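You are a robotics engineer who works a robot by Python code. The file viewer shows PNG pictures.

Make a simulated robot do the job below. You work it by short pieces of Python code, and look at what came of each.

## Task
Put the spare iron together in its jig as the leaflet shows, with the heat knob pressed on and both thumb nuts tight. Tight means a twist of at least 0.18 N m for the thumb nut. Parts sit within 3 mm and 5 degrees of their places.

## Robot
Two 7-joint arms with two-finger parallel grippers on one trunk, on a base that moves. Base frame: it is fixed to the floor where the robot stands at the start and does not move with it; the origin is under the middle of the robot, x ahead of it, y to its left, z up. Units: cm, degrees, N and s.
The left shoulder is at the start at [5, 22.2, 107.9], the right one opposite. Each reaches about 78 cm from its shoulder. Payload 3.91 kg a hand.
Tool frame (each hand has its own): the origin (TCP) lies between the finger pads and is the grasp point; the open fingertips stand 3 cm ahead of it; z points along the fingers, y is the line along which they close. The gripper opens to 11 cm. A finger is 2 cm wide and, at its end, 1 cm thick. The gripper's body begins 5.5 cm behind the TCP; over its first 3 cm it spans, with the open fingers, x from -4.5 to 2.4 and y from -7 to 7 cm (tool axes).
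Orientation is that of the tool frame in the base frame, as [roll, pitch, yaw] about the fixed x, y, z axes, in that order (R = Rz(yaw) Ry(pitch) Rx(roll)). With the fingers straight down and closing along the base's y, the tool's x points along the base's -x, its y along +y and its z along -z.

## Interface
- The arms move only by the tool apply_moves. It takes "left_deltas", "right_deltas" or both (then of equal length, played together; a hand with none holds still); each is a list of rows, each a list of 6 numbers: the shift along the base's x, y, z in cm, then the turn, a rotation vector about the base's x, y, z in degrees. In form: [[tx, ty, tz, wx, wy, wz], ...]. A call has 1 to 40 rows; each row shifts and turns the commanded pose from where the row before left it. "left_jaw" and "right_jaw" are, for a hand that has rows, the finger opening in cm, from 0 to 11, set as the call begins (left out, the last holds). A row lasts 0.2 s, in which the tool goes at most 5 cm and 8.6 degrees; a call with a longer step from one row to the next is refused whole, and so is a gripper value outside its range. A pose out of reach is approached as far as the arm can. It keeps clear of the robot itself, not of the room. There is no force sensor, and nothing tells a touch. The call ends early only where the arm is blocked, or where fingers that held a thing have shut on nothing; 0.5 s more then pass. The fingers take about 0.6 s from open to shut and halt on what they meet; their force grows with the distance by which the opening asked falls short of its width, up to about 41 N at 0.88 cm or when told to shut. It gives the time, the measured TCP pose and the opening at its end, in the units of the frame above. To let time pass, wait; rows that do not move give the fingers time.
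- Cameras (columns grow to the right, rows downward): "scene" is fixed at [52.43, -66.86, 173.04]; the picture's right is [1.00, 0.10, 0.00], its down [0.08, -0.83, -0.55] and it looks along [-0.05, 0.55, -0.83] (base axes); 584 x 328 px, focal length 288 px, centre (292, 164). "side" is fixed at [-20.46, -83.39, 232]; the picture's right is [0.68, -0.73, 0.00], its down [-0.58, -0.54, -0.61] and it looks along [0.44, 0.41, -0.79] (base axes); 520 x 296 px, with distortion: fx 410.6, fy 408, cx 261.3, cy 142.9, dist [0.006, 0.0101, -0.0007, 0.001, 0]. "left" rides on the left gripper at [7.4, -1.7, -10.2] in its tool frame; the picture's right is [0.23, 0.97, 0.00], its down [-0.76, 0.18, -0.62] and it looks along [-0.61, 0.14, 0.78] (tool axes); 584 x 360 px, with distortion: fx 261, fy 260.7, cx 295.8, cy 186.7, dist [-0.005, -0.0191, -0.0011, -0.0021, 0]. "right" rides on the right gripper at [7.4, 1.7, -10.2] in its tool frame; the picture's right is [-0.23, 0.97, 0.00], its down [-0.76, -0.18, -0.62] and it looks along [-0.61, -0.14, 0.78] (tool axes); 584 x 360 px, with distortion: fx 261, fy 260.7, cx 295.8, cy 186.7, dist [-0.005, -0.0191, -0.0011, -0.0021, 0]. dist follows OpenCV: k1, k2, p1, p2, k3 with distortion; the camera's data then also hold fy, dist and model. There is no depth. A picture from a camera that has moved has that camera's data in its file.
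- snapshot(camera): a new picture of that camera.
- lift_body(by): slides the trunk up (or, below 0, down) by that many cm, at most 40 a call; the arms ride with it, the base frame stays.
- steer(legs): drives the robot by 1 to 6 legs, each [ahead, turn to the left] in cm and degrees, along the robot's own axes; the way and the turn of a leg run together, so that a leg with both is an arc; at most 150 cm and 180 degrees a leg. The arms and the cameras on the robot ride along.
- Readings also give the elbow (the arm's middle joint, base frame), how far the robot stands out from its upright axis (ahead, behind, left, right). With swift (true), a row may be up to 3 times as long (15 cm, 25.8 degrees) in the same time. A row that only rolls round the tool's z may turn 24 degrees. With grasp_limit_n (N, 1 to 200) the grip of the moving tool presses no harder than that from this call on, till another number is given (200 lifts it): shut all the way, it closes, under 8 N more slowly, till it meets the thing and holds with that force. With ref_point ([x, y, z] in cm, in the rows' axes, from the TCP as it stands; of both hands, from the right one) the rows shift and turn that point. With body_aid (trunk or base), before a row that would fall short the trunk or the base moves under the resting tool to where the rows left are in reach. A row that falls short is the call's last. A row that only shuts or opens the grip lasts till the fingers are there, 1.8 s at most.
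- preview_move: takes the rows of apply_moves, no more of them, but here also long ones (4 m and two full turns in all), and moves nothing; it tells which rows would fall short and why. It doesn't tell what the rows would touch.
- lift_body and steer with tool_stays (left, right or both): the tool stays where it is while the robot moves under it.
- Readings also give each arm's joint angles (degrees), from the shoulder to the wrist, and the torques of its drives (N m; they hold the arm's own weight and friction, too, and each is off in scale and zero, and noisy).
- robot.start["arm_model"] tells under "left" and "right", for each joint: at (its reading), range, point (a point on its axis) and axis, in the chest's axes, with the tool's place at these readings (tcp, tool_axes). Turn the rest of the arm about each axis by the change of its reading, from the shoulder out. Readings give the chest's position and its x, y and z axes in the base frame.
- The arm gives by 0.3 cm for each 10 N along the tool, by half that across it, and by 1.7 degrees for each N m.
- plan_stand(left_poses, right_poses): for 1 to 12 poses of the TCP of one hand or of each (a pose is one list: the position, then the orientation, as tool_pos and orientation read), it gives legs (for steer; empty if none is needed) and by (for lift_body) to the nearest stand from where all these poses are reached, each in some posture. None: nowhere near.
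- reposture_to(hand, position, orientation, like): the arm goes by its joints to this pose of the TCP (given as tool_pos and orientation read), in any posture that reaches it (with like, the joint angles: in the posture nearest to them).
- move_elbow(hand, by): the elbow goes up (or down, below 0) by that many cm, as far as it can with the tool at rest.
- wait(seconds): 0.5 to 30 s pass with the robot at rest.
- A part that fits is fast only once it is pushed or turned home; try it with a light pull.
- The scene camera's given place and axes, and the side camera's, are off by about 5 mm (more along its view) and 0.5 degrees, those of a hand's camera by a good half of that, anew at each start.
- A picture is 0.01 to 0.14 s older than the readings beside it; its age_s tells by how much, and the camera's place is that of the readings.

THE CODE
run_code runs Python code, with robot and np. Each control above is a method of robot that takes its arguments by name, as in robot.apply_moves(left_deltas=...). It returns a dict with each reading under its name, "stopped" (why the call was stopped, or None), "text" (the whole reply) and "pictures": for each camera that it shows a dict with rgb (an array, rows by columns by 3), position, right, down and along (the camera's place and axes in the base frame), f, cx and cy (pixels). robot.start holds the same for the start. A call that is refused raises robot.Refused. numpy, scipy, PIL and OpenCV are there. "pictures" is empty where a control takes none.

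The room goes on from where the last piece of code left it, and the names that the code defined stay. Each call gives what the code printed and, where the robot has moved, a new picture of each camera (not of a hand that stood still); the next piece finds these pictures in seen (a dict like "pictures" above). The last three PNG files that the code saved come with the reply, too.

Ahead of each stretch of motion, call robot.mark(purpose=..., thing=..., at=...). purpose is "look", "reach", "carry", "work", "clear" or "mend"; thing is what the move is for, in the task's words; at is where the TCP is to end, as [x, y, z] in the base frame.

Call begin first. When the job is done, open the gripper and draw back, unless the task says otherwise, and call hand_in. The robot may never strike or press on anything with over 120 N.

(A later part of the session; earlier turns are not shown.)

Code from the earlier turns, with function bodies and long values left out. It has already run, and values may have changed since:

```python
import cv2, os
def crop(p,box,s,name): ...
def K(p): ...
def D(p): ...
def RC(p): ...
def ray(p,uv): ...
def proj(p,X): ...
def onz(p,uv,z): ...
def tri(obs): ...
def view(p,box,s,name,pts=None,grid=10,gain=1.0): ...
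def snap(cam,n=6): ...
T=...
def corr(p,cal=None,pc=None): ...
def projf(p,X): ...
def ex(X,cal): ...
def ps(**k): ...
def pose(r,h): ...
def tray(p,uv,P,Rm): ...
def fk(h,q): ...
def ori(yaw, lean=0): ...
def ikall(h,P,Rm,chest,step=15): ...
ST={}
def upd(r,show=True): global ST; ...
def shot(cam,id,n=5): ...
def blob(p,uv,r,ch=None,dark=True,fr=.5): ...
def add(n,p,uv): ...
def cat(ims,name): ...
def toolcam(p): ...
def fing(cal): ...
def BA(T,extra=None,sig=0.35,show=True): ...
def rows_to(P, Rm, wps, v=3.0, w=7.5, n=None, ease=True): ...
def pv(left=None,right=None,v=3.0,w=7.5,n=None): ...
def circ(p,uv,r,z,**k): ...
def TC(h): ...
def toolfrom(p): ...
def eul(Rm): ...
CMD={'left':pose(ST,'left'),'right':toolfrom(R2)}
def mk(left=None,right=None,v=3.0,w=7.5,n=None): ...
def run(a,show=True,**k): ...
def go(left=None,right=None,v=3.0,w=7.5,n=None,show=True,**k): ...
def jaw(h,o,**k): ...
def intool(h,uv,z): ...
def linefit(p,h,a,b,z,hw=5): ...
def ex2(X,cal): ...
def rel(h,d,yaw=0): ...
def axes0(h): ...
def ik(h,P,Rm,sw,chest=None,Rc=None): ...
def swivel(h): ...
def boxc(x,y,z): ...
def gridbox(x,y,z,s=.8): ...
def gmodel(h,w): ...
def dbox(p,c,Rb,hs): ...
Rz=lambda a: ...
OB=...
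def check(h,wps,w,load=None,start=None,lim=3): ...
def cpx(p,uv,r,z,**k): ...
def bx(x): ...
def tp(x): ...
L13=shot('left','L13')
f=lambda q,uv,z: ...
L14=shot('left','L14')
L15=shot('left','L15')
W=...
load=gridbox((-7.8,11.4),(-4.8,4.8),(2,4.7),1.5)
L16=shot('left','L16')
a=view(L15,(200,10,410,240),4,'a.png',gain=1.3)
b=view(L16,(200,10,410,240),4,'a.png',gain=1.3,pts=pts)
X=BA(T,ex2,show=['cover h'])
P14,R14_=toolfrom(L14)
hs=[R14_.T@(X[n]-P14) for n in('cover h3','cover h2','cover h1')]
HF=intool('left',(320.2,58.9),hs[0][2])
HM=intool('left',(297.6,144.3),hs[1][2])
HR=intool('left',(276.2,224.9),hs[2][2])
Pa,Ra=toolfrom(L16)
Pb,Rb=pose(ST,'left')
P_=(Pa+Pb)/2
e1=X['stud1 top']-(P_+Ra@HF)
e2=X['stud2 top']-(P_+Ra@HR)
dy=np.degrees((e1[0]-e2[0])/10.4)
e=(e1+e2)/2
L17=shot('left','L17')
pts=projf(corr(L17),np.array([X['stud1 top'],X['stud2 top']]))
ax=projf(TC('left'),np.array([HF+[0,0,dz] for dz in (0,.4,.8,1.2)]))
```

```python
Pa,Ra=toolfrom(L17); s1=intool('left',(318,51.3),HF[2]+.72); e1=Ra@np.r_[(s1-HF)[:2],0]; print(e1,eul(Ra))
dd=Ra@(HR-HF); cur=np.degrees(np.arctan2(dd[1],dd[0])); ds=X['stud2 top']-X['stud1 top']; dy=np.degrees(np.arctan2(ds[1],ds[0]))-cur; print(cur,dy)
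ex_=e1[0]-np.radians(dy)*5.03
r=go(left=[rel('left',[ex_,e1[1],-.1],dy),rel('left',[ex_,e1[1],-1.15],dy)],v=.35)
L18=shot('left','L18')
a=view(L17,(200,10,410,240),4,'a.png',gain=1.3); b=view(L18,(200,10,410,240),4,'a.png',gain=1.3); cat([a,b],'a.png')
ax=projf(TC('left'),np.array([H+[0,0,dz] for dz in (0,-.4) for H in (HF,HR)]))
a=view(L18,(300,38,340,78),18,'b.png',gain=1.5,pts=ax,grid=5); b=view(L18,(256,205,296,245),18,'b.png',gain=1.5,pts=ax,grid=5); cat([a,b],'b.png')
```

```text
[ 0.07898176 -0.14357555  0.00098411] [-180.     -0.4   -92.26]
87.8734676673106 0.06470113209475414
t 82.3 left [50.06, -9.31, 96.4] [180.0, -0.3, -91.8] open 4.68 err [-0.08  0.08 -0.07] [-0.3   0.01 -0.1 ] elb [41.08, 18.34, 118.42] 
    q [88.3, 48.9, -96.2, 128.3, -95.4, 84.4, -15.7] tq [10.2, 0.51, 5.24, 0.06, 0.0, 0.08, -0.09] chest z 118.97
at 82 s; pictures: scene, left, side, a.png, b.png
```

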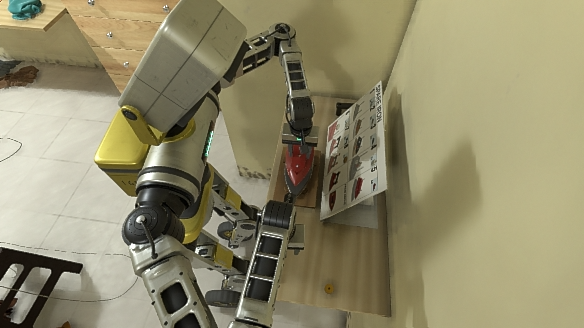

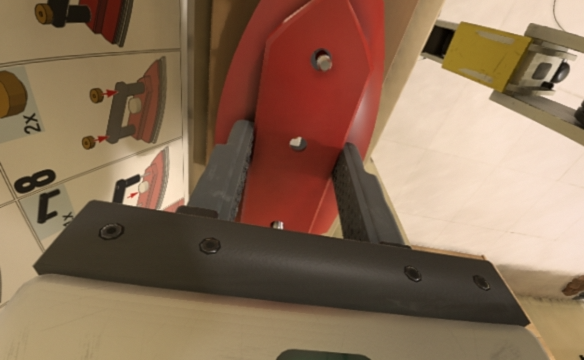

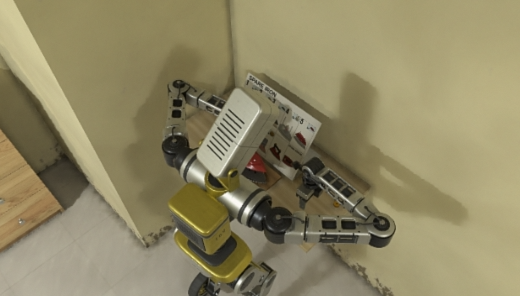

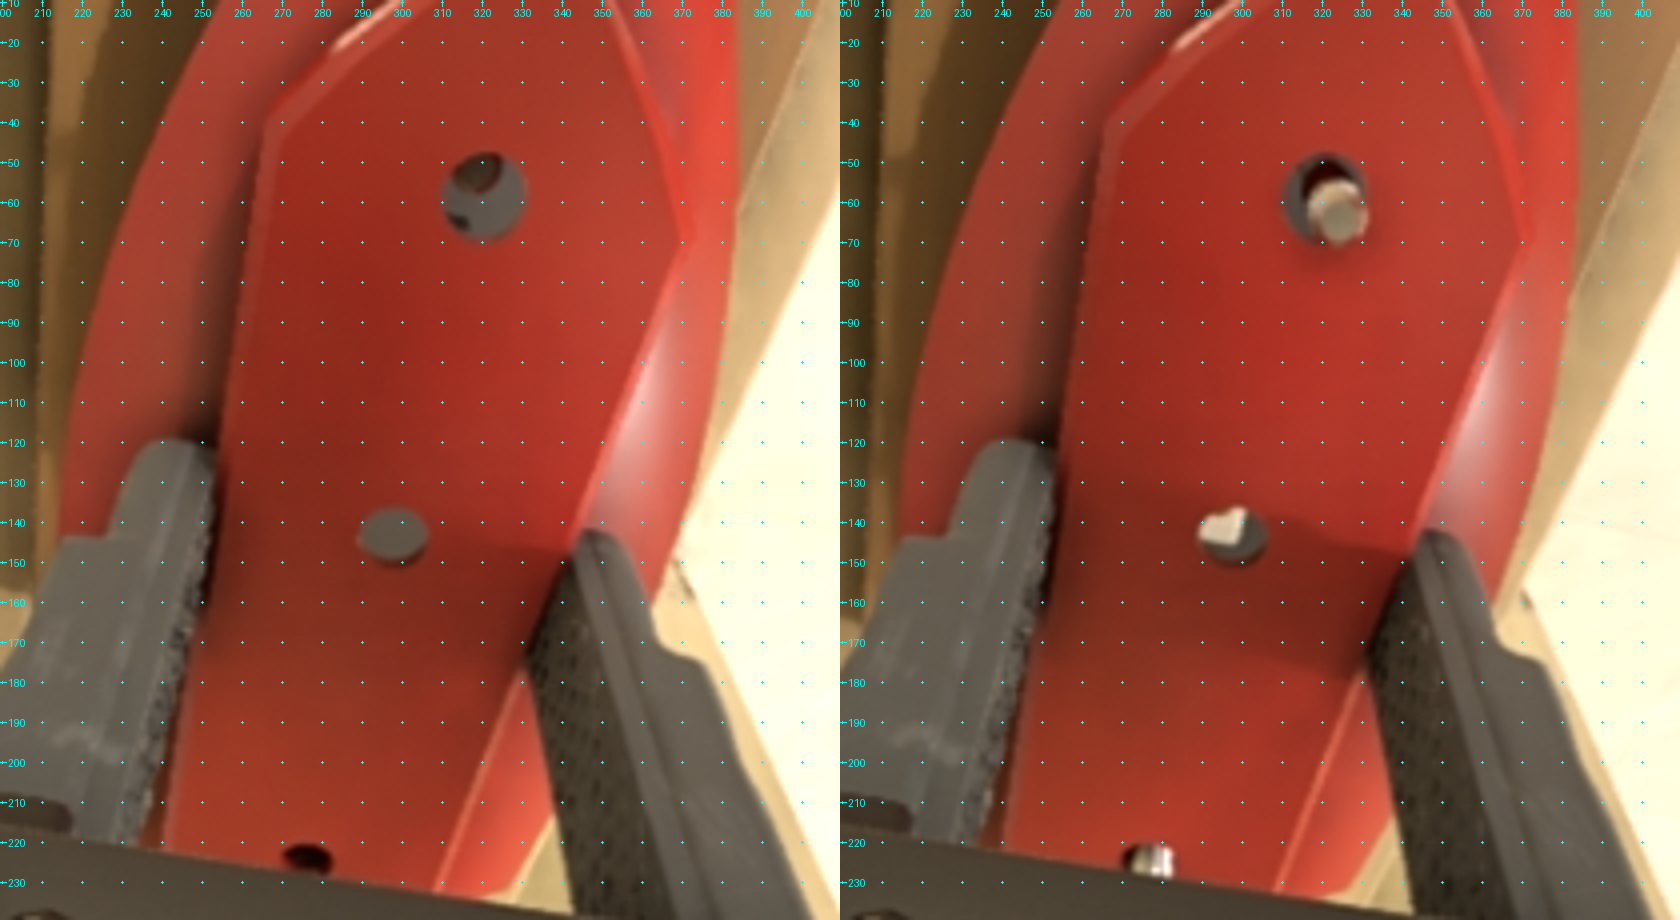

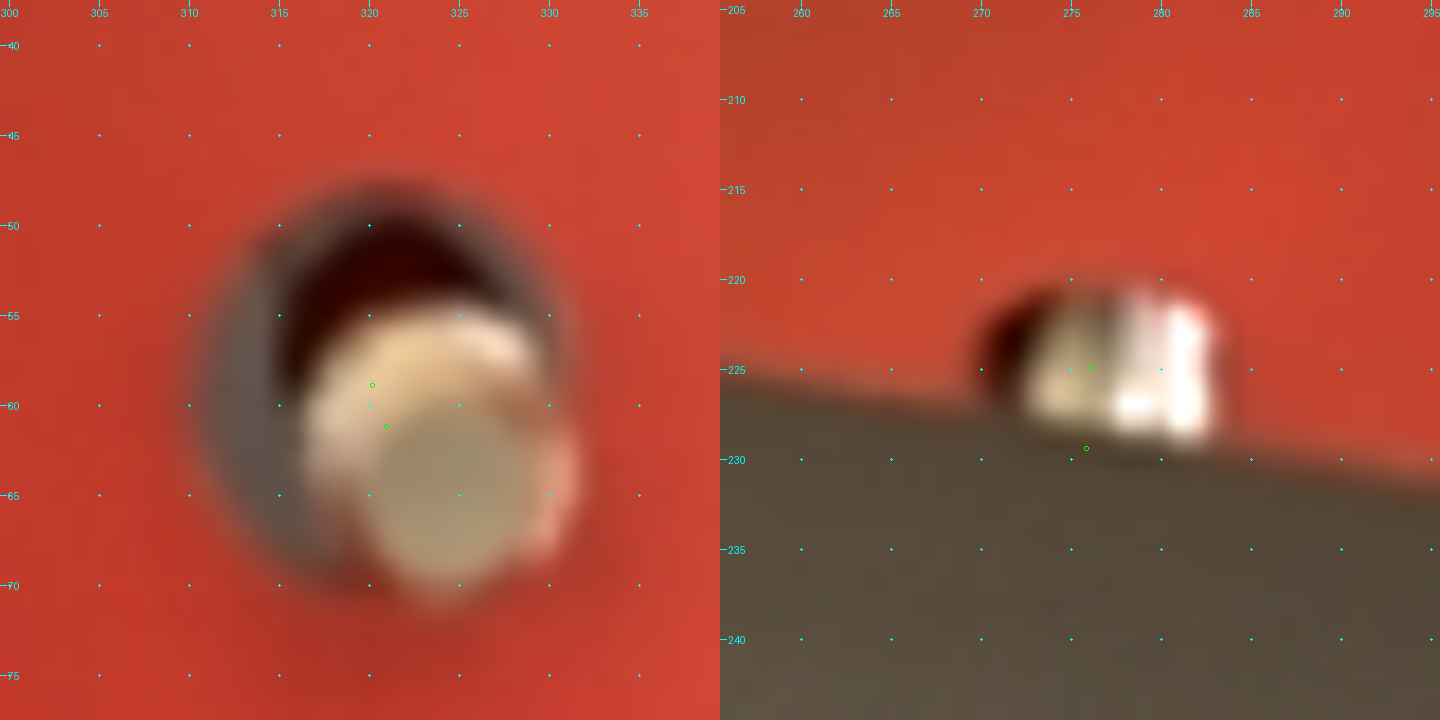

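```python
r=go(left=[rel('left',[-.11,.06,-1]),rel('left',[-.13,.06,-5.35])],v=1.3)
L19=shot('left','L19')
ax=projf(TC('left'),np.array([HM+[0,0,dz] for dz in (0,.3,.6,.9)]))
a=view(L19,(240,30,380,240),4,'a.png',gain=1.3); b=view(L19,(278,122,318,162),18,'b.png',gain=2,pts=ax,grid=5); cat([a,b],'b.png'); os.remove('a.png')
print(projf(corr(L19),np.array([X['shaft'],X['stud1 top']])))
```

```text
t 83.9 left [49.79, -9.21, 91.07] [180.0, -0.3, -91.8] open 4.68 err [-0.22  0.12 -0.05] [-0.3   0.01 -0.1 ] elb [40.92, 18.06, 115.35] 
    q [81.6, 48.1, -100.4, 126.0, -104.4, 79.6, -15.8] tq [9.9, 0.15, 5.31, 0.72, -0.02, 0.13, -0.05] chest z 118.97
[[300.34460023 140.15169503]
 [342.14338739 110.20592895]]
at 84 s; pictures: scene, left, side, b.png
```

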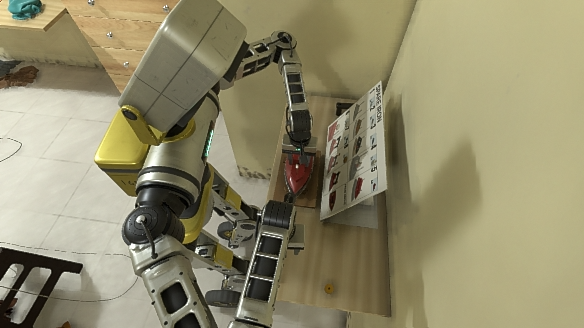

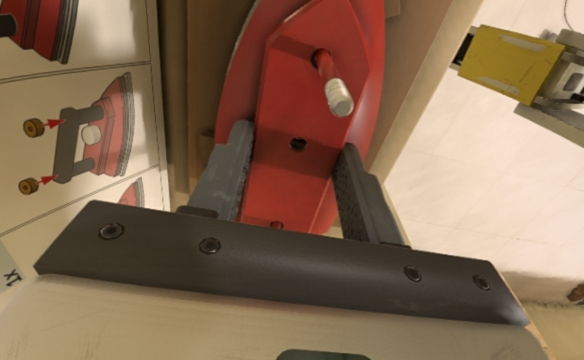

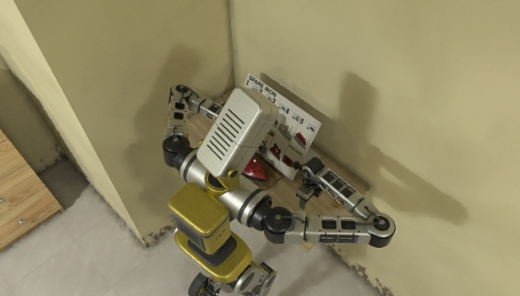

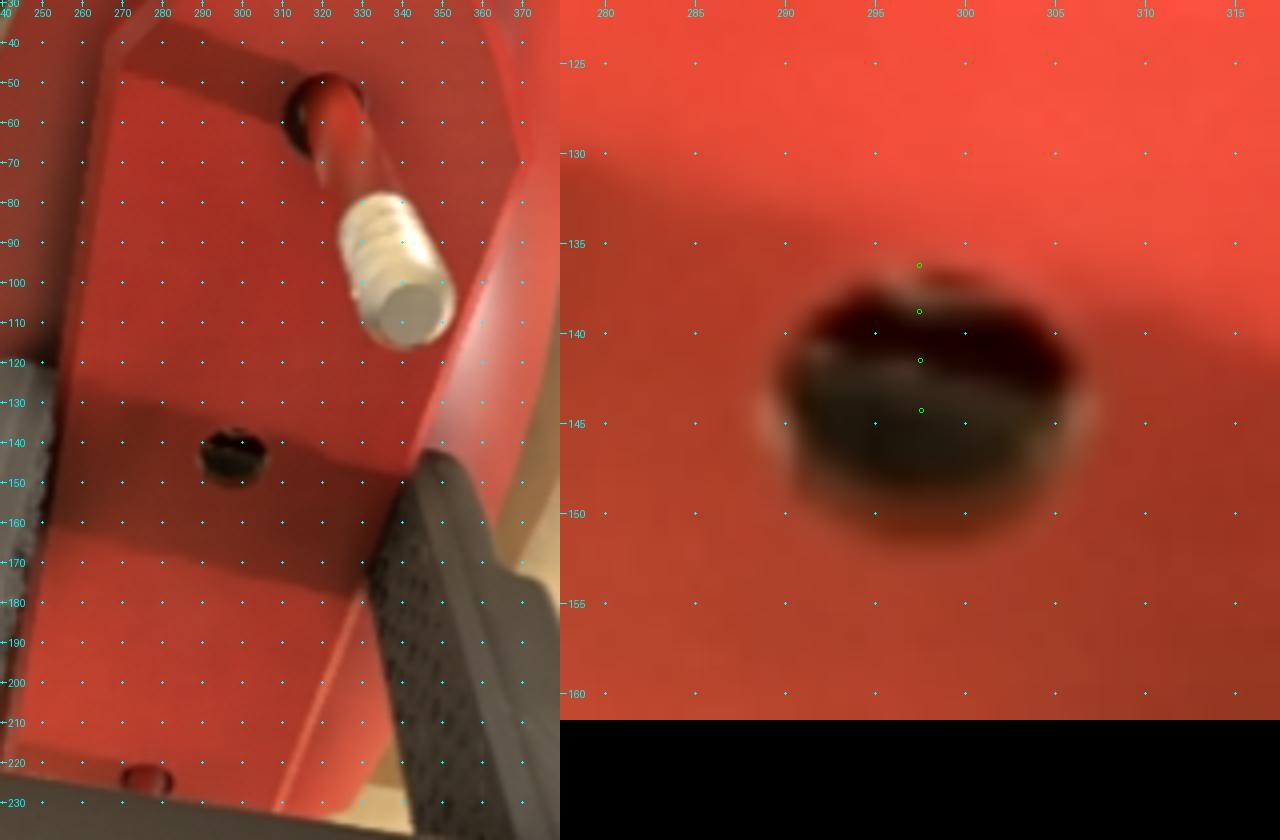

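```python
add('stud1 top',L19,(342.5,108.2)); add('shaft',L19,(298,134.4))
X=BA(T,ex2,show=['shaft','stud1 top','pk a'])
Pa,Ra=toolfrom(L19); print(Pa,eul(Ra)); print('shaft-hole',X['shaft']-(Pa+Ra@HM),'front',X['stud1 top']-(Pa+Ra@HF),'rear',X['stud2 top']-(Pa+Ra@HR))
```

```text
scene [ 0.29 -0.6   0.33  0.16  0.32 -0.25] [0.28 0.25 0.14 0.13 0.15 0.1 ]
side [-0.27 -0.31 -0.23  0.41  0.16 -0.06] [0.41 0.46 0.29 0.15 0.13 0.09]
left [0.02 0.01 0.05 0.12 0.28 0.12] [0.03 0.05 0.05 0.09 0.08 0.07]
right [ 0.28 -0.04 -0.01 -0.2   0.36  0.16] [0.03 0.04 0.06 0.08 0.07 0.06]
L4 [ 0.01 -0.01 -0.03  0.01  0.01 -0.01]
L19 [ 0.02  0.03  0.05 -0.03  0.08  0.01]
L11 [ 0.01 -0.05  0.02  0.02  0.   -0.01]
stud1 top0 [ 49.75 -14.28  94.54] +- [0.04 0.04 0.09] res [0.5, 0.6, 0.2]
stud1 top [ 49.75 -14.27  94.92] +- [0.03 0.03 0.06] res [0.2, 0.1, 0.5, 0.2, 0.2]
pk a [48.91 -8.78 85.9 ] +- [0.03 0.06 0.11] res [0.2, 0.2]
shaft [ 49.9  -10.16  88.45] +- [0.03 0.04 0.07] res [0.9, 0.4, 0.8]
[49.94829684 -9.15291113 91.09515779] [179.92  -0.38 -91.77]
shaft-hole [-0.04129087 -0.1831573  -0.75183641] front [-0.06925279 -0.06758842  5.71369285] rear [ 0.02365733 -0.1003188   5.71567193]
at 84 s; pictures: none, as the robot has not moved
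```

```python
r=go(left=[rel('left',[-.03,-.12,-.15]),rel('left',[-.03,-.12,-.85])],v=.3)
if r['left_joint torques'][2]>4.2:
    r=go(left=[rel('left',[0,0,-.8])],v=.4)
L20=shot('left','L20')
a=view(L20,(200,0,400,240),4,'b.png',gain=1.3); b=view(L20,(278,127,318,167),18,'b.png',gain=2,grid=5); cat([a,b],'b.png')
```

```text
t 85.2 left [49.8, -9.38, 90.11] [180.0, -0.3, -91.8] open 4.68 err [-0.18  0.07 -0.16] [-0.3   0.01 -0.1 ] elb [41.45, 17.74, 115.07] 
    q [80.5, 47.6, -101.0, 125.5, -105.8, 78.8, -15.5] tq [9.87, 1.02, 4.71, 1.21, -0.13, 0.04, 0.0] chest z 118.97
t 86.0 left [49.89, -9.42, 89.54] [-179.9, -0.4, -91.8] open 4.68 err [-0.09  0.03  0.07] [-0.4  -0.09 -0.1 ] elb [41.22, 17.79, 115.35] 
    q [80.2, 47.3, -102.4, 124.8, -107.1, 77.6, -15.3] tq [10.1, 0.27, 4.41, 0.98, 0.16, 0.12, -0.13] chest z 119.26
at 86 s; pictures: scene, left, side, b.png
```

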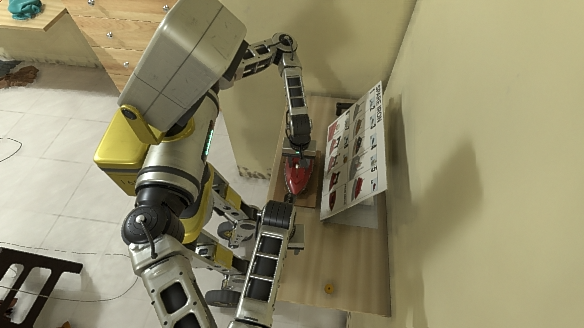

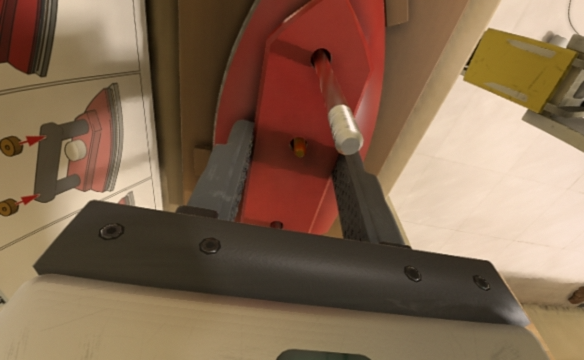

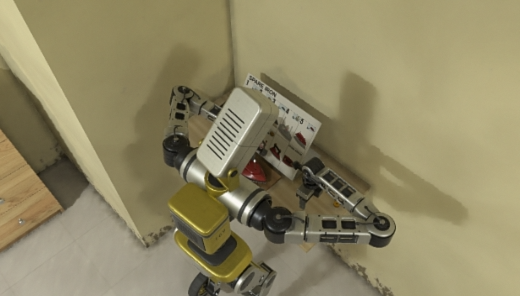

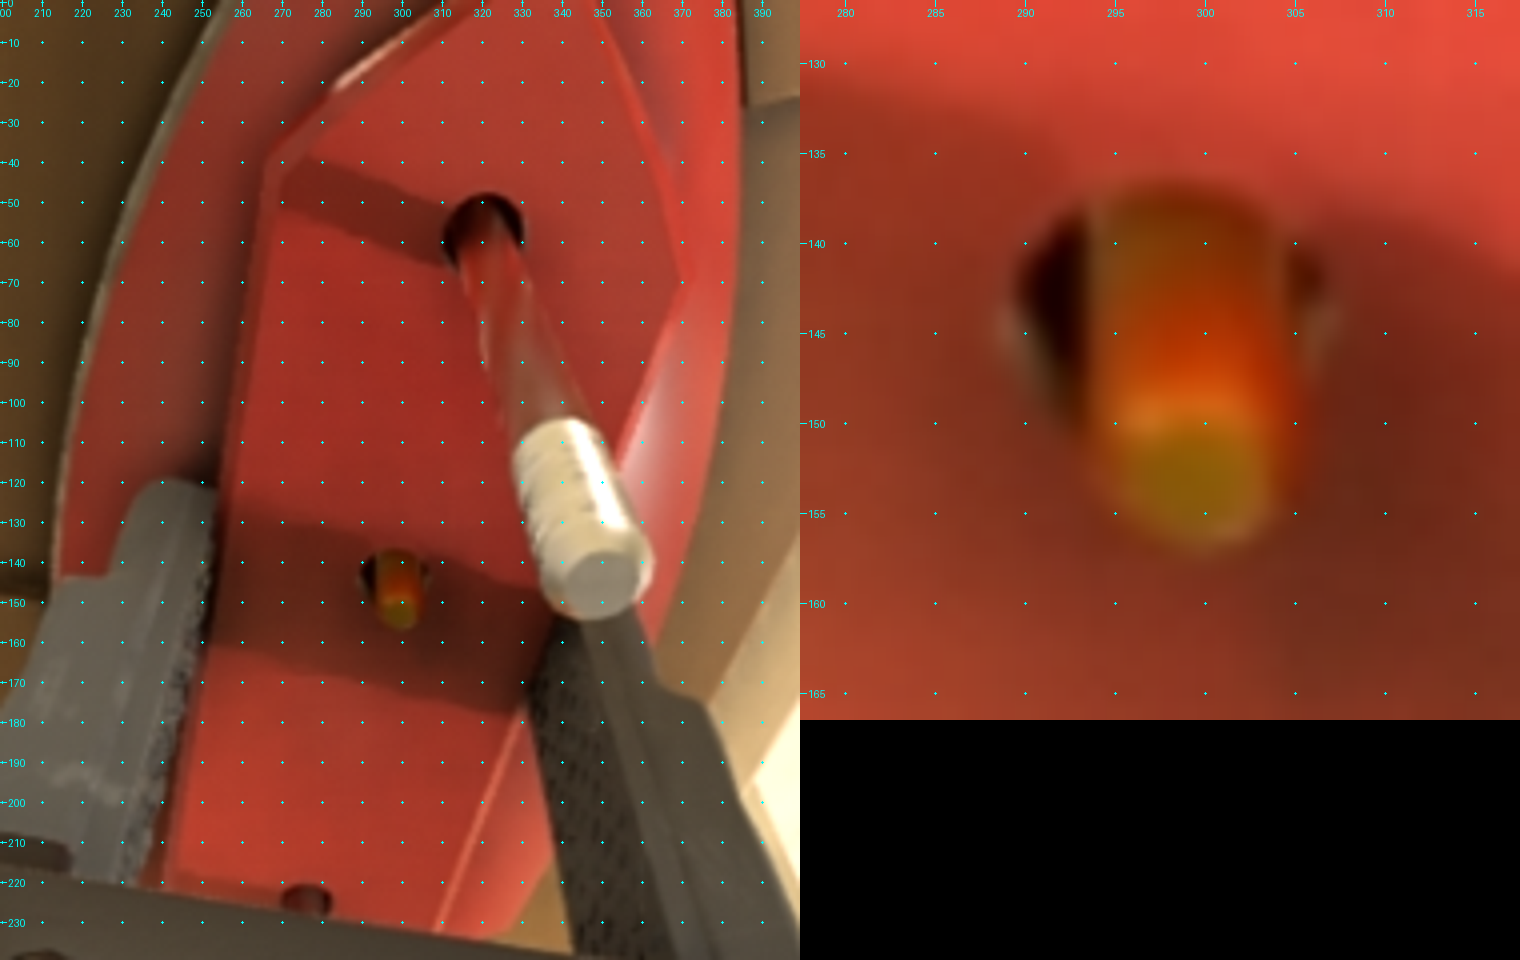

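```python
r=go(left=[rel('left',[0,0,-.25])],v=.4)
L21=shot('left','L21')
robot.mark(purpose='clear',thing='cover',at=[50,-9.3,100.3])
r=jaw('left',7)
L22=shot('left','L22')
r=go(left=[([50,-9.3,100.3],None)],v=3.5)
L23=shot('left','L23')
a=view(L21,(200,0,400,240),3.5,'a.png',gain=1.3); b=view(L22,(200,0,400,240),3.5,'a.png',gain=1.3); cat([a,b],'a.png')
view(L23,(230,0,370,210),6,'b.png',gain=1.3,pts=projf(corr(L23),np.array([X['stud1 top'],X['stud2 top'],X['shaft']])))
```

```text
t 86.4 left [49.89, -9.42, 89.54] [-179.9, -0.4, -91.8] open 4.68 err [-0.09  0.03  0.32] [-0.4  -0.09 -0.1 ] elb [41.22, 17.79, 115.35] 
    q [80.1, 47.3, -102.4, 124.7, -107.0, 77.6, -15.5] tq [6.88, 0.04, 2.9, -0.01, -0.34, -0.26, -0.07] chest z 119.27
t 87.0 left [49.87, -9.42, 89.08] [-179.8, -0.3, -91.8] open 6.99 err [-0.11  0.03 -0.14] [-0.31 -0.19 -0.1 ] elb [41.46, 17.51, 114.81] 
    q [79.7, 47.1, -102.7, 124.5, -107.7, 77.2, -15.4] tq [9.58, 0.26, 4.84, 1.08, -0.05, 0.08, -0.02] chest z 119.24
t 88.4 left [49.88, -9.18, 100.06] [-179.8, -0.4, -91.8] open 6.99 err [-0.12  0.12 -0.24] [-0.41 -0.19 -0.1 ] elb [40.94, 18.5, 120.08] 
    q [92.2, 49.7, -93.0, 129.3, -89.8, 87.7, -15.9] tq [10.02, 0.45, 4.88, -1.02, 0.05, 0.11, -0.13] chest z 119.45
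at 88 s; pictures: scene, left, side, a.png, b.png
```

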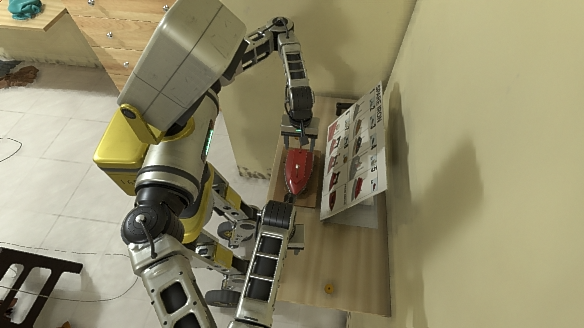

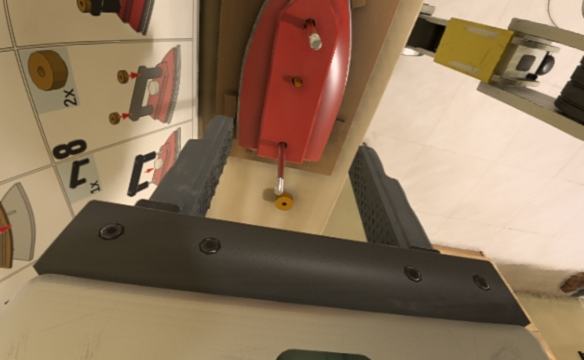

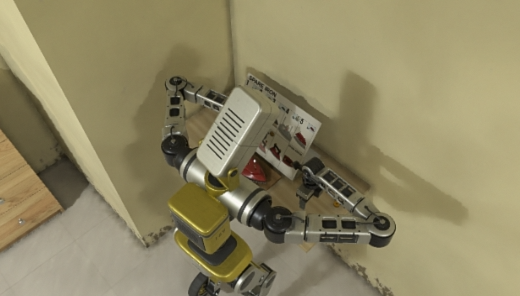

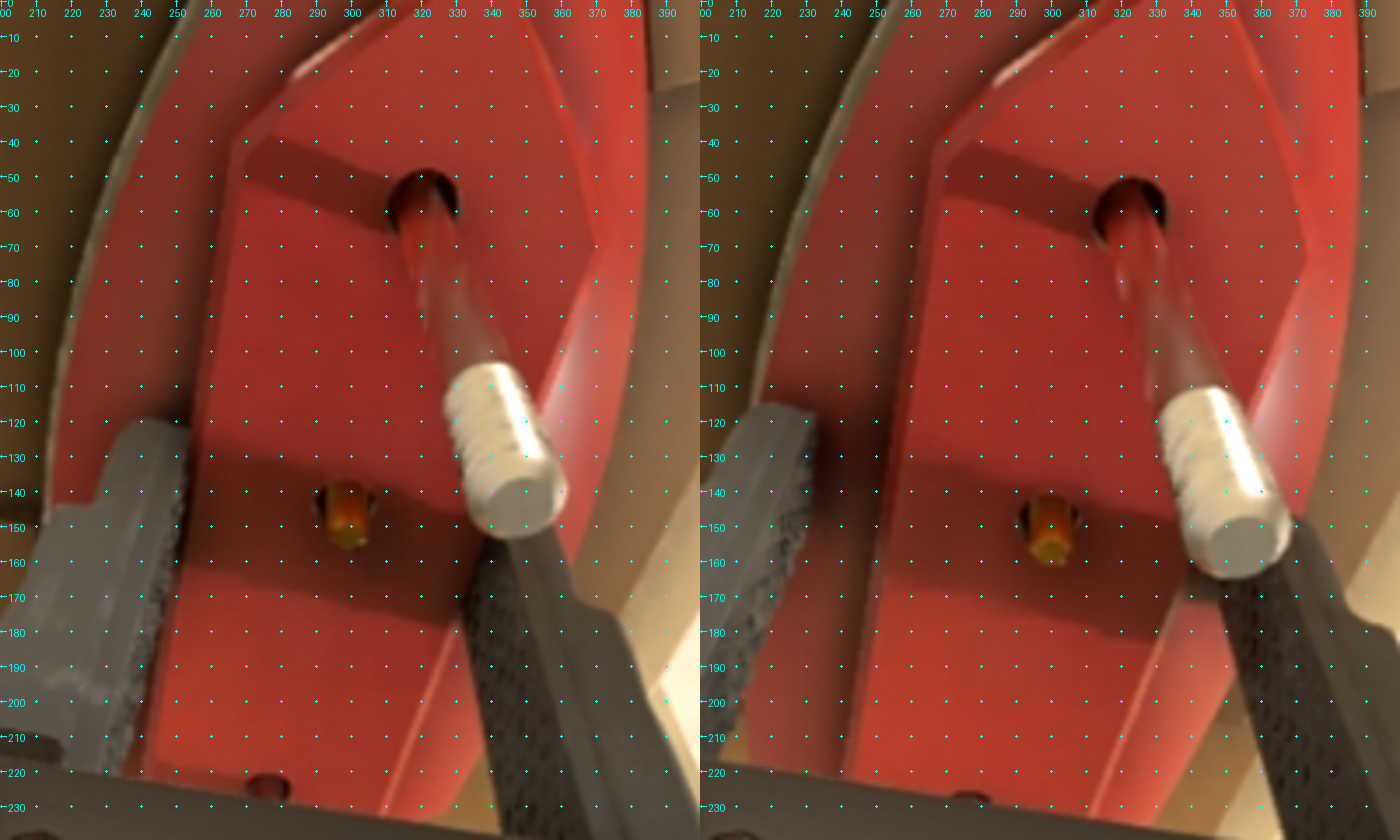

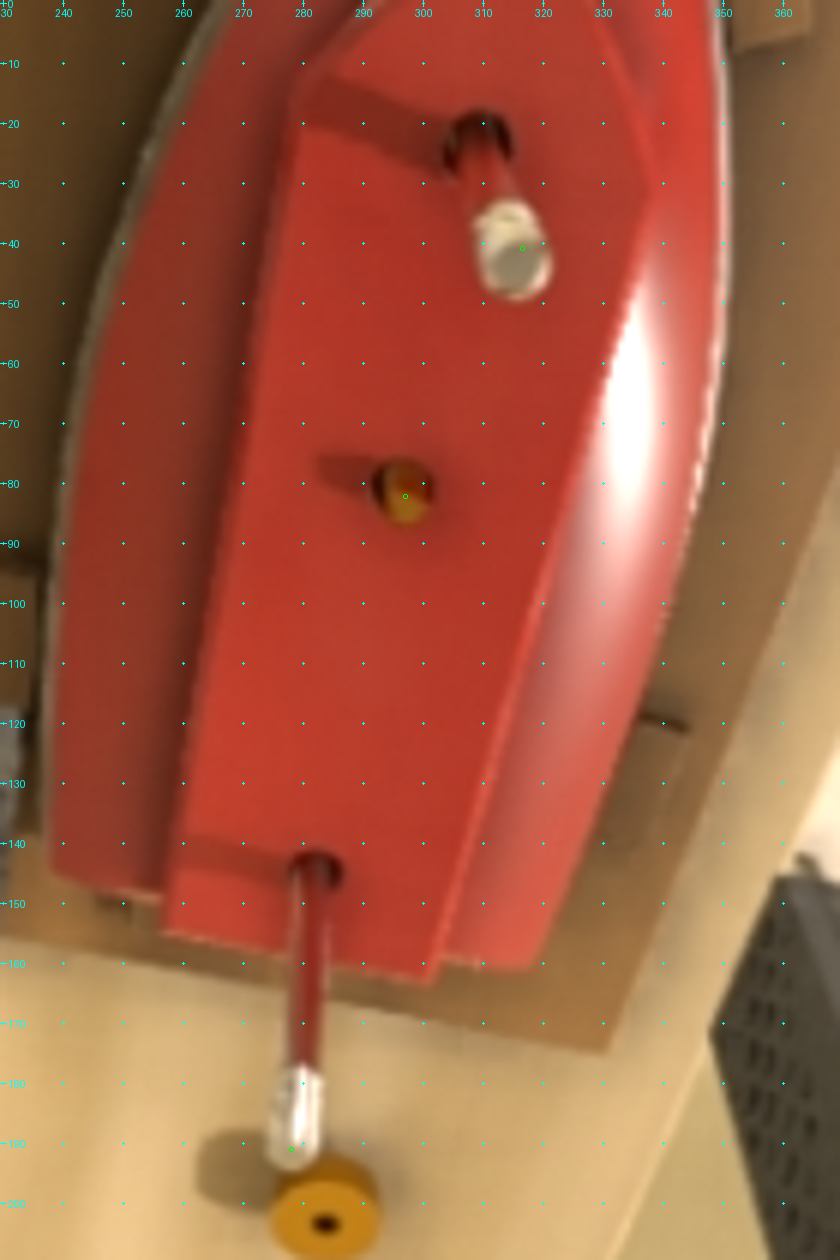

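```python
T['shaft']=[o for o in T['shaft'] if o[0]['id']!='L19']
add('shaft',L20,(299.5,153.3)); add('stud1 top',L20,(350.3,145.5)); add('shaft',L23,(297,83.8)); add('stud1 top',L23,(315.5,43.6)); add('stud2 top',L23,(278,191.8)); add('nutL',L23,blob(L23,(283.7,203.4),4.5,ch=[1,0,0]))
X=BA(T,ex2,show=['shaft','stud1 top','stud2 top','knob','nut'])
robot.mark(purpose='reach',thing='heat knob',at=[45.88,-46.48,85.3])
WL=[([52,3,100],ori(-45)),([55,12,93],ori(0))]; WR=[([45.88,-46.48,89],ori(88))]
check('left',WL,7); pv(left=WL,right=WR,v=3,w=8)
r=go(left=WL,right=WR,v=3,w=8,left_jaw=6,right_jaw=6)
R21=shot('right','R21'); L24=shot('left','L24')
view(R21,(230,60,350,170),9,'a.png',gain=1.2,pts=projf(corr(R21),X['knob']))
view(L24,(440,140,584,340),6,'b.png',gain=1.2,pts=projf(corr(L24),np.array([X['stud1 top'],X['stud2 top'],X['shaft']])))
```

```text
scene [ 0.3  -0.6   0.33  0.17  0.32 -0.25] [0.28 0.25 0.14 0.13 0.15 0.1 ]
side [-0.27 -0.31 -0.22  0.41  0.16 -0.05] [0.41 0.46 0.28 0.15 0.13 0.09]
left [0.01 0.   0.03 0.13 0.25 0.13] [0.03 0.05 0.05 0.09 0.07 0.07]
right [ 0.28 -0.04 -0.01 -0.2   0.36  0.16] [0.03 0.04 0.06 0.08 0.07 0.06]
L19 [ 0.02  0.08  0.02 -0.01  0.    0.  ]
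L20 [-0.11 -0.09  0.01  0.02 -0.   -0.  ]
L11 [-0.01 -0.05  0.    0.02 -0.01  0.  ]
knob [ 45.85 -46.46  83.3 ] +- [0.05 0.06 0.11] res [0.1, 0.1, 0.0, 0.0, 0.0]
nutR [ 62.27 -48.7   83.59] +- [0.08 0.07 0.17] res [0.1, 0.1, 0.2, 0.1]
nutL [48.1   7.3  83.52] +- [0.04 0.05 0.08] res [0.2, 0.4, 0.0, 0.2]
stud2 top [50.13 -3.87 94.91] +- [0.02 0.03 0.06] res [0.1, 0.1, 0.2, 0.1, 0.1, 0.1, 0.0, 0.0, 0.1, 0.2, 0.2, 0.2]
stud1 top0 [ 49.74 -14.26  94.54] +- [0.04 0.04 0.09] res [0.5, 0.7, 0.2]
stud1 top [ 49.75 -14.24  94.92] +- [0.02 0.03 0.06] res [0.1, 0.2, 0.4, 0.1, 0.1, 0.1, 0.3]
shaft [ 49.85 -10.12  88.49] +- [0.03 0.03 0.07] res [0.6, 0.2, 0.1, 0.3]
('fing', 'stud2') 2.53 [ 51.4  -0.5 100.1]
13 rows: every row is in reach
t 91.5 left [54.71, 12.12, 92.88] [179.7, -0.4, -0.3] open 6.03 err [-0.29  0.12 -0.12] [-0.3 -0.4 -0.3] elb [29.38, 24.38, 117.51] 
    q [81.1, 75.0, -94.1, 107.7, -96.2, 78.2, 29.6] tq [7.94, 1.87, 5.53, 0.64, -0.15, -0.01, -0.1] chest z 119.45
t 91.5 right [45.77, -46.44, 88.82] [-179.9, -0.1, 88.0] open 5.95 err [-0.11  0.04 -0.18] [0.1 0.1 0. ] elb [39.99, -73.72, 115.23] 
    q [75.8, 64.5, -104.8, 138.7, -115.3, 76.9, -6.3] tq [7.7, 0.51, 3.67, 2.08, 0.0, -0.05, -0.13] chest z 119.45
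at 91 s; pictures: scene, right, left, side, a.png, b.png
```

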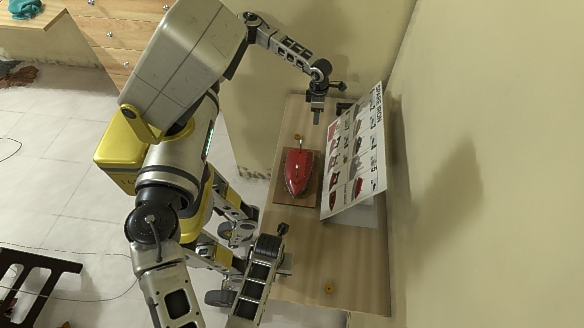

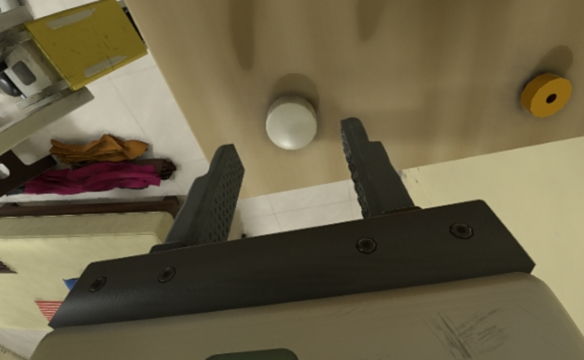

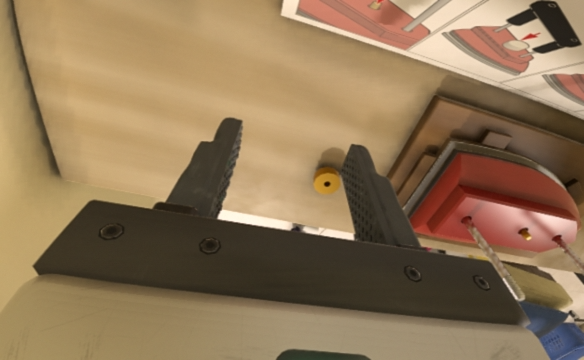

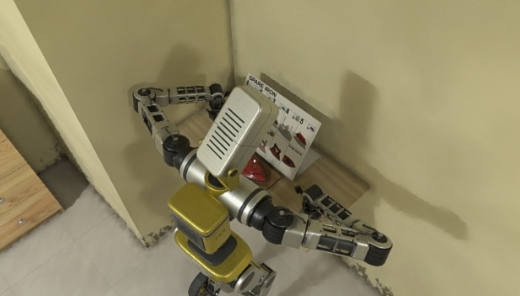

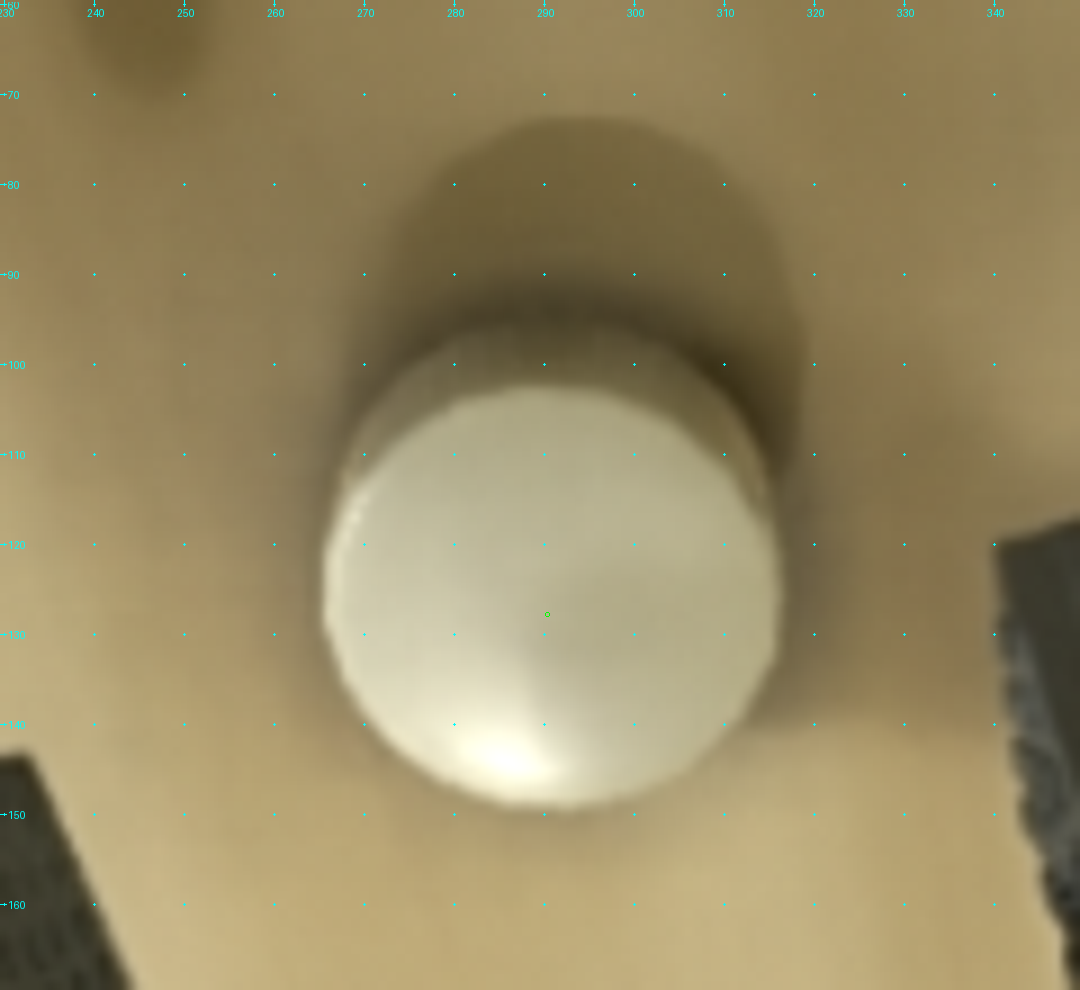

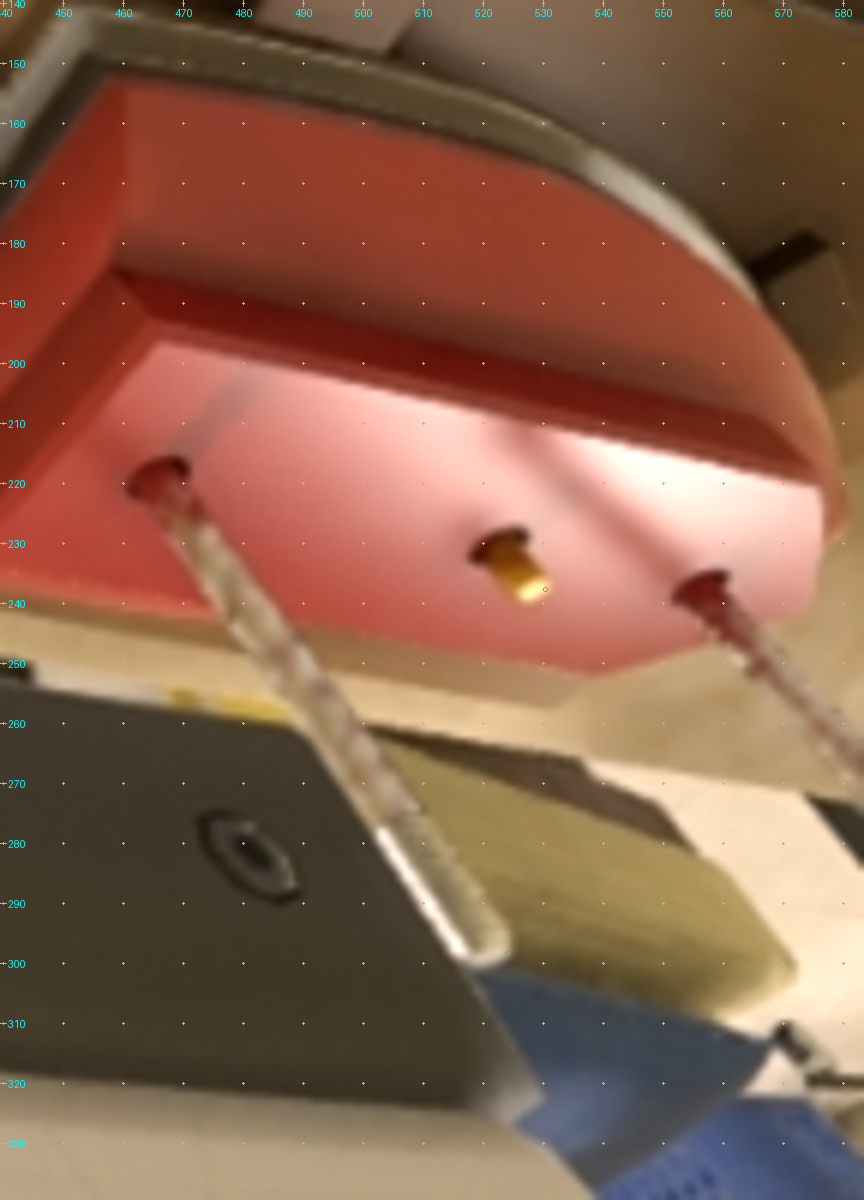

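```python
def fitc(q,uvs,z):
    Pw=np.array([onz(q,u,z) for u in uvs])[:,:2]; s=np.linalg.lstsq(np.c_[2*Pw,np.ones(len(Pw))],(Pw**2).sum(1),rcond=None)[0]; rr=np.sqrt(s[2]+s[0]**2+s[1]**2)
    return np.r_[s[:2],z],2*rr,(np.linalg.norm(Pw-s[:2],axis=1)-rr).round(2)
uvs=[(291,102.2),(265.4,125),(316.4,126),(291,149.4),(273,109.7),(308,109.3),(309,142),(273,142.7)]
c,d,res=fitc(corr(R21),uvs,83.3); print(c,d,res); add('knob',R21,projf(corr(R21),c)[0])
add('nutR',R21,blob(R21,(551,98),9,ch=[1,0,0]))
add('shaft',L24,(528.3,237.8)); add('stud2 top',L24,(520.3,299)); add('nutL',L24,blob(L24,(326.7,183.5),5,ch=[1,0,0]))
add('ch1',L24,(466,219.2)); add('ch2',L24,(522.7,230.3)); add('ch3',L24,(556.3,237.4)); add('ch1',L23,(282,144.7)); add('ch2',L23,(296.7,81)); add('ch3',L23,(309.2,24.2)); add('ch3',L20,(320.2,58.9)); add('ch2',L20,(297.6,144.3)); add('ch1',L20,(276.2,224.9))
X=BA(T,ex2,show=['shaft','stud1 top','stud2 top','knob','nut','ch'])
CMD['right']=toolfrom(R21); print(CMD['right'][0],eul(CMD['right'][1]))
r=go(right=[(np.r_[X['knob'][:2],85.35],ori(88))],v=1.6)
R22=shot('right','R22')
r=jaw('right',0,grasp_limit_n=200)
R23=shot('right','R23')
pts=projf(corr(R22),X['knob'])
a=view(R22,(240,95,340,185),8,'a.png',gain=1.3,pts=pts); b=view(R23,(240,95,340,185),8,'a.png',gain=1.3,pts=pts); cat([a,b],'a.png')
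```

```text
[ 45.88824926 -46.43962935  83.3       ] 3.310166986596224 [ 0.02  0.    0.02  0.   -0.03 -0.01 -0.02  0.01]
scene [ 0.28 -0.57  0.29  0.18  0.33 -0.26] [0.28 0.25 0.14 0.13 0.15 0.1 ]
side [-0.26 -0.29 -0.31  0.41  0.16 -0.06] [0.41 0.46 0.28 0.14 0.13 0.09]
left [ 0.03 -0.01  0.04  0.11  0.24  0.09] [0.03 0.05 0.05 0.08 0.07 0.06]
right [ 0.26 -0.04 -0.01 -0.18  0.38  0.16] [0.03 0.04 0.05 0.08 0.07 0.06]
L19 [ 0.01  0.09  0.02 -0.02  0.    0.  ]
L20 [-0.11 -0.08  0.03 -0.01  0.01  0.02]
L11 [-0.02 -0.03 -0.01  0.01 -0.02 -0.  ]
knob [ 45.86 -46.5   83.23] +- [0.04 0.05 0.1 ] res [0.1, 0.1, 0.0, 0.1, 0.1, 0.1]
nutR [ 62.33 -48.73  83.31] +- [0.08 0.06 0.12] res [0.2, 0.4, 0.4, 0.2, 0.2]
nutL [48.12  7.35 83.44] +- [0.03 0.04 0.08] res [0.2, 0.4, 0.3, 0.2, 0.4]
stud2 top [50.12 -3.86 94.91] +- [0.02 0.03 0.06] res [0.1, 0.1, 0.2, 0.1, 0.2, 0.1, 0.0, 0.0, 0.1, 0.2, 0.3, 0.3, 0.4]
stud1 top0 [ 49.74 -14.26  94.52] +- [0.04 0.04 0.09] res [0.5, 0.7, 0.2]
stud1 top [ 49.75 -14.24  94.92] +- [0.02 0.03 0.06] res [0.1, 0.3, 0.4, 0.0, 0.1, 0.2, 0.3]
shaft [ 49.85 -10.12  88.5 ] +- [0.02 0.03 0.07] res [0.7, 0.1, 0.2, 0.5, 0.3]
ch1 [50.1  -3.97 87.67] +- [0.03 0.04 0.07] res [0.0, 0.2, 0.1]
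ch2 [ 49.92 -10.14  87.66] +- [0.03 0.03 0.07] res [0.1, 0.4, 0.2]
ch3 [ 49.81 -14.33  87.69] +- [0.03 0.03 0.08] res [0.2, 0.3, 0.3]
[ 45.84457409 -46.37426527  88.94398502] [-179.87   -0.     87.94]
t 92.6 right [45.74, -46.46, 85.32] [-179.9, -0.1, 88.1] open 5.95 err [-0.12  0.04 -0.03] [0.1 0.1 0.1] elb [40.47, -73.09, 114.04] 
    q [73.2, 62.3, -109.5, 134.7, -120.9, 72.2, -5.6] tq [7.9, 1.65, 3.7, 2.4, -0.04, -0.06, -0.16] chest z 119.24
t 93.4 right [45.75, -46.49, 85.3] [-179.9, -0.1, 88.1] open 3.25 err [-0.11  0.01 -0.05] [0.1 0.1 0.1] elb [40.47, -73.09, 114.04] 
    q [73.1, 62.4, -109.5, 134.7, -120.9, 72.2, -5.6] tq [8.36, 1.37, 3.75, 2.8, 0.09, 0.06, -0.1] chest z 119.24
at 93 s; pictures: scene, right, side, a.png
```

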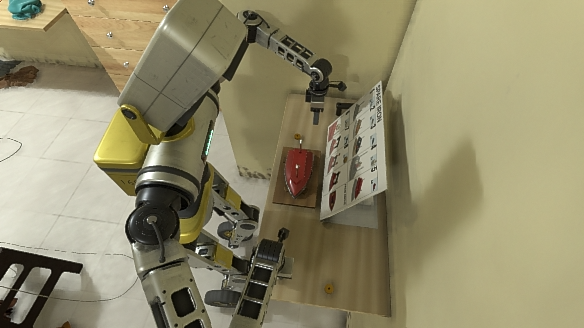

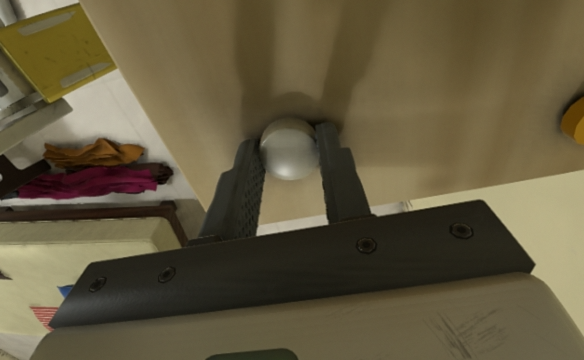

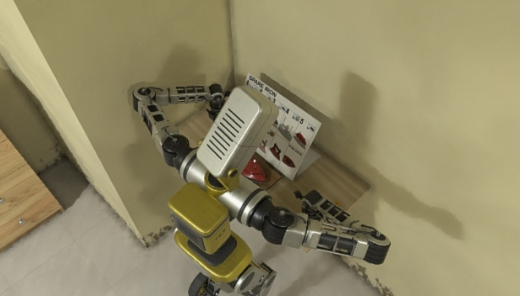

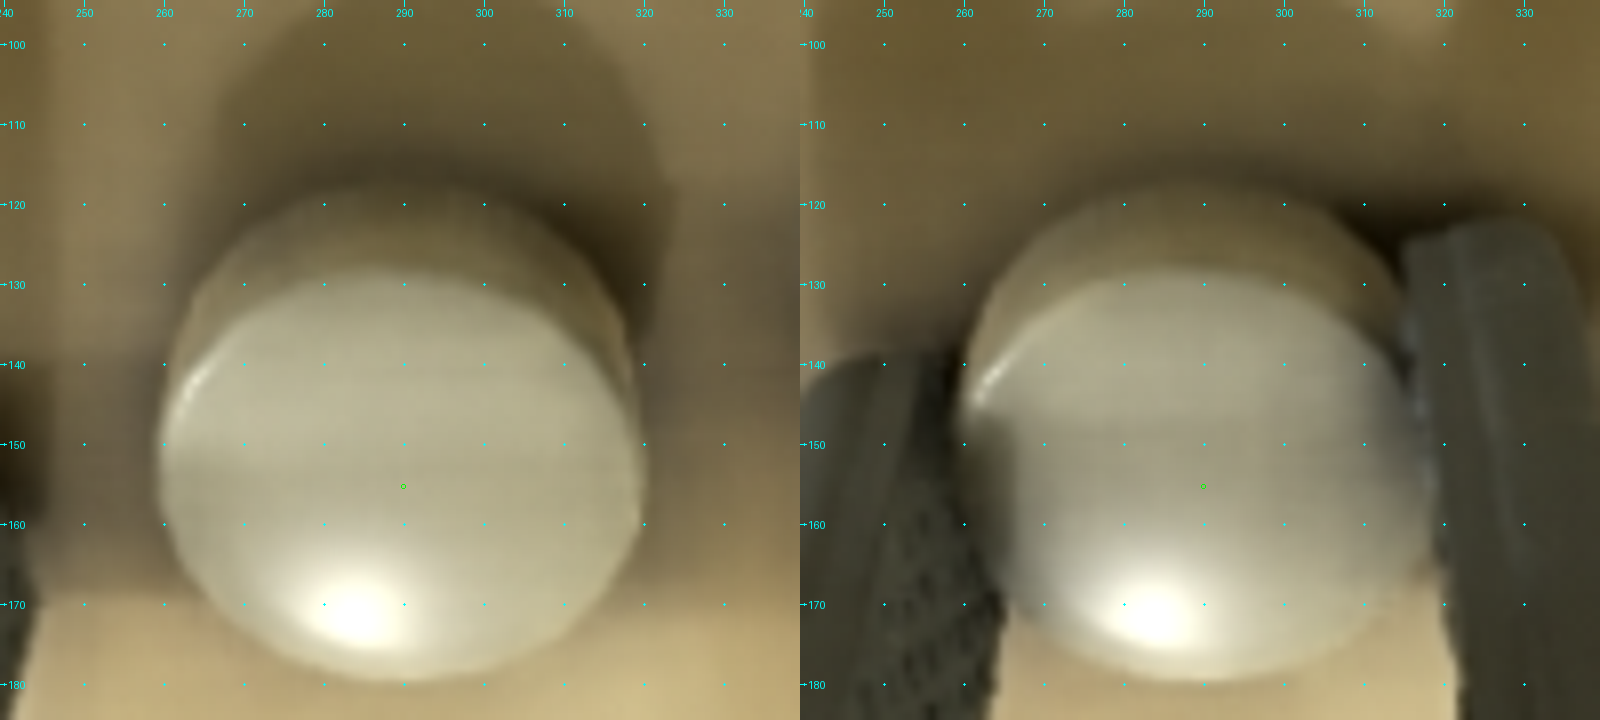

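```python
uvs=[(288,128),(259,152),(320,156),(290,179.7),(268.5,135.5),(309,135.7),(310,173.7),(268,172)]
c,d,res=fitc(corr(R22),uvs,83.23); print(c,d,res); add('knob',R22,projf(corr(R22),c)[0])
robot.mark(purpose='carry',thing='heat knob',at=[49.85,-10.12,91.8])
W=[([45.9,-46.3,88.5],ori(88)),([47.5,-32,98],ori(88)),([49,-20,100.5],ori(88)),([49.85,-10.8,100.5],ori(88)),([49.87,-10.15,97.2],ori(88))]
check('right',W,3.3,load=gridbox((-1.65,1.65),(-1.65,1.65),(2,3.3))); pv(right=W+[([49.87,-10.15,90],ori(88))],v=3.2); print(ik('right',[49.87,-10.15,91],ori(88),95))
r=go(right=W,v=3.2)
R24=shot('right','R24')
view(R24,(230,20,350,210),6,'a.png',gain=1.2,pts=projf(corr(R24),np.array([X['stud1 top'],X['stud2 top'],X['shaft']])))
```

```text
[ 45.82878583 -46.53857172  83.23      ] 3.3147081184059837 [ 0.02  0.02  0.02 -0.02 -0.01 -0.04  0.02 -0.01]
('fing', 'table') 0.7 [ 45.9 -46.5  85.7]
('load', 'table') 0.4 [ 45.9 -46.5  85.7]
('load', 'stud1') 1.99 [ 49.9 -10.4  98.2]
('fing', 'stud1') 2.9 [ 49.4 -15.4 100.5]
18 rows: every row is in reach
(array([  84.,  -13., -102.,   81.,  -94.,   78.,   11.]), array([ 52.2, -38.3, 116. ]), [])
t 97.0 right [49.92, -10.18, 97.22] [-179.9, -0.1, 88.1] open 3.25 err [ 0.05 -0.03  0.02] [0.1 0.1 0.1] elb [52.62, -38.74, 117.28] 
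    q [86.5, -11.7, -92.5, 83.7, -93.2, 87.8, 11.1] tq [12.9, -0.25, 5.89, 0.57, -0.01, -0.02, -0.07] chest z 119.28
at 97 s; pictures: scene, right, side, a.png
```

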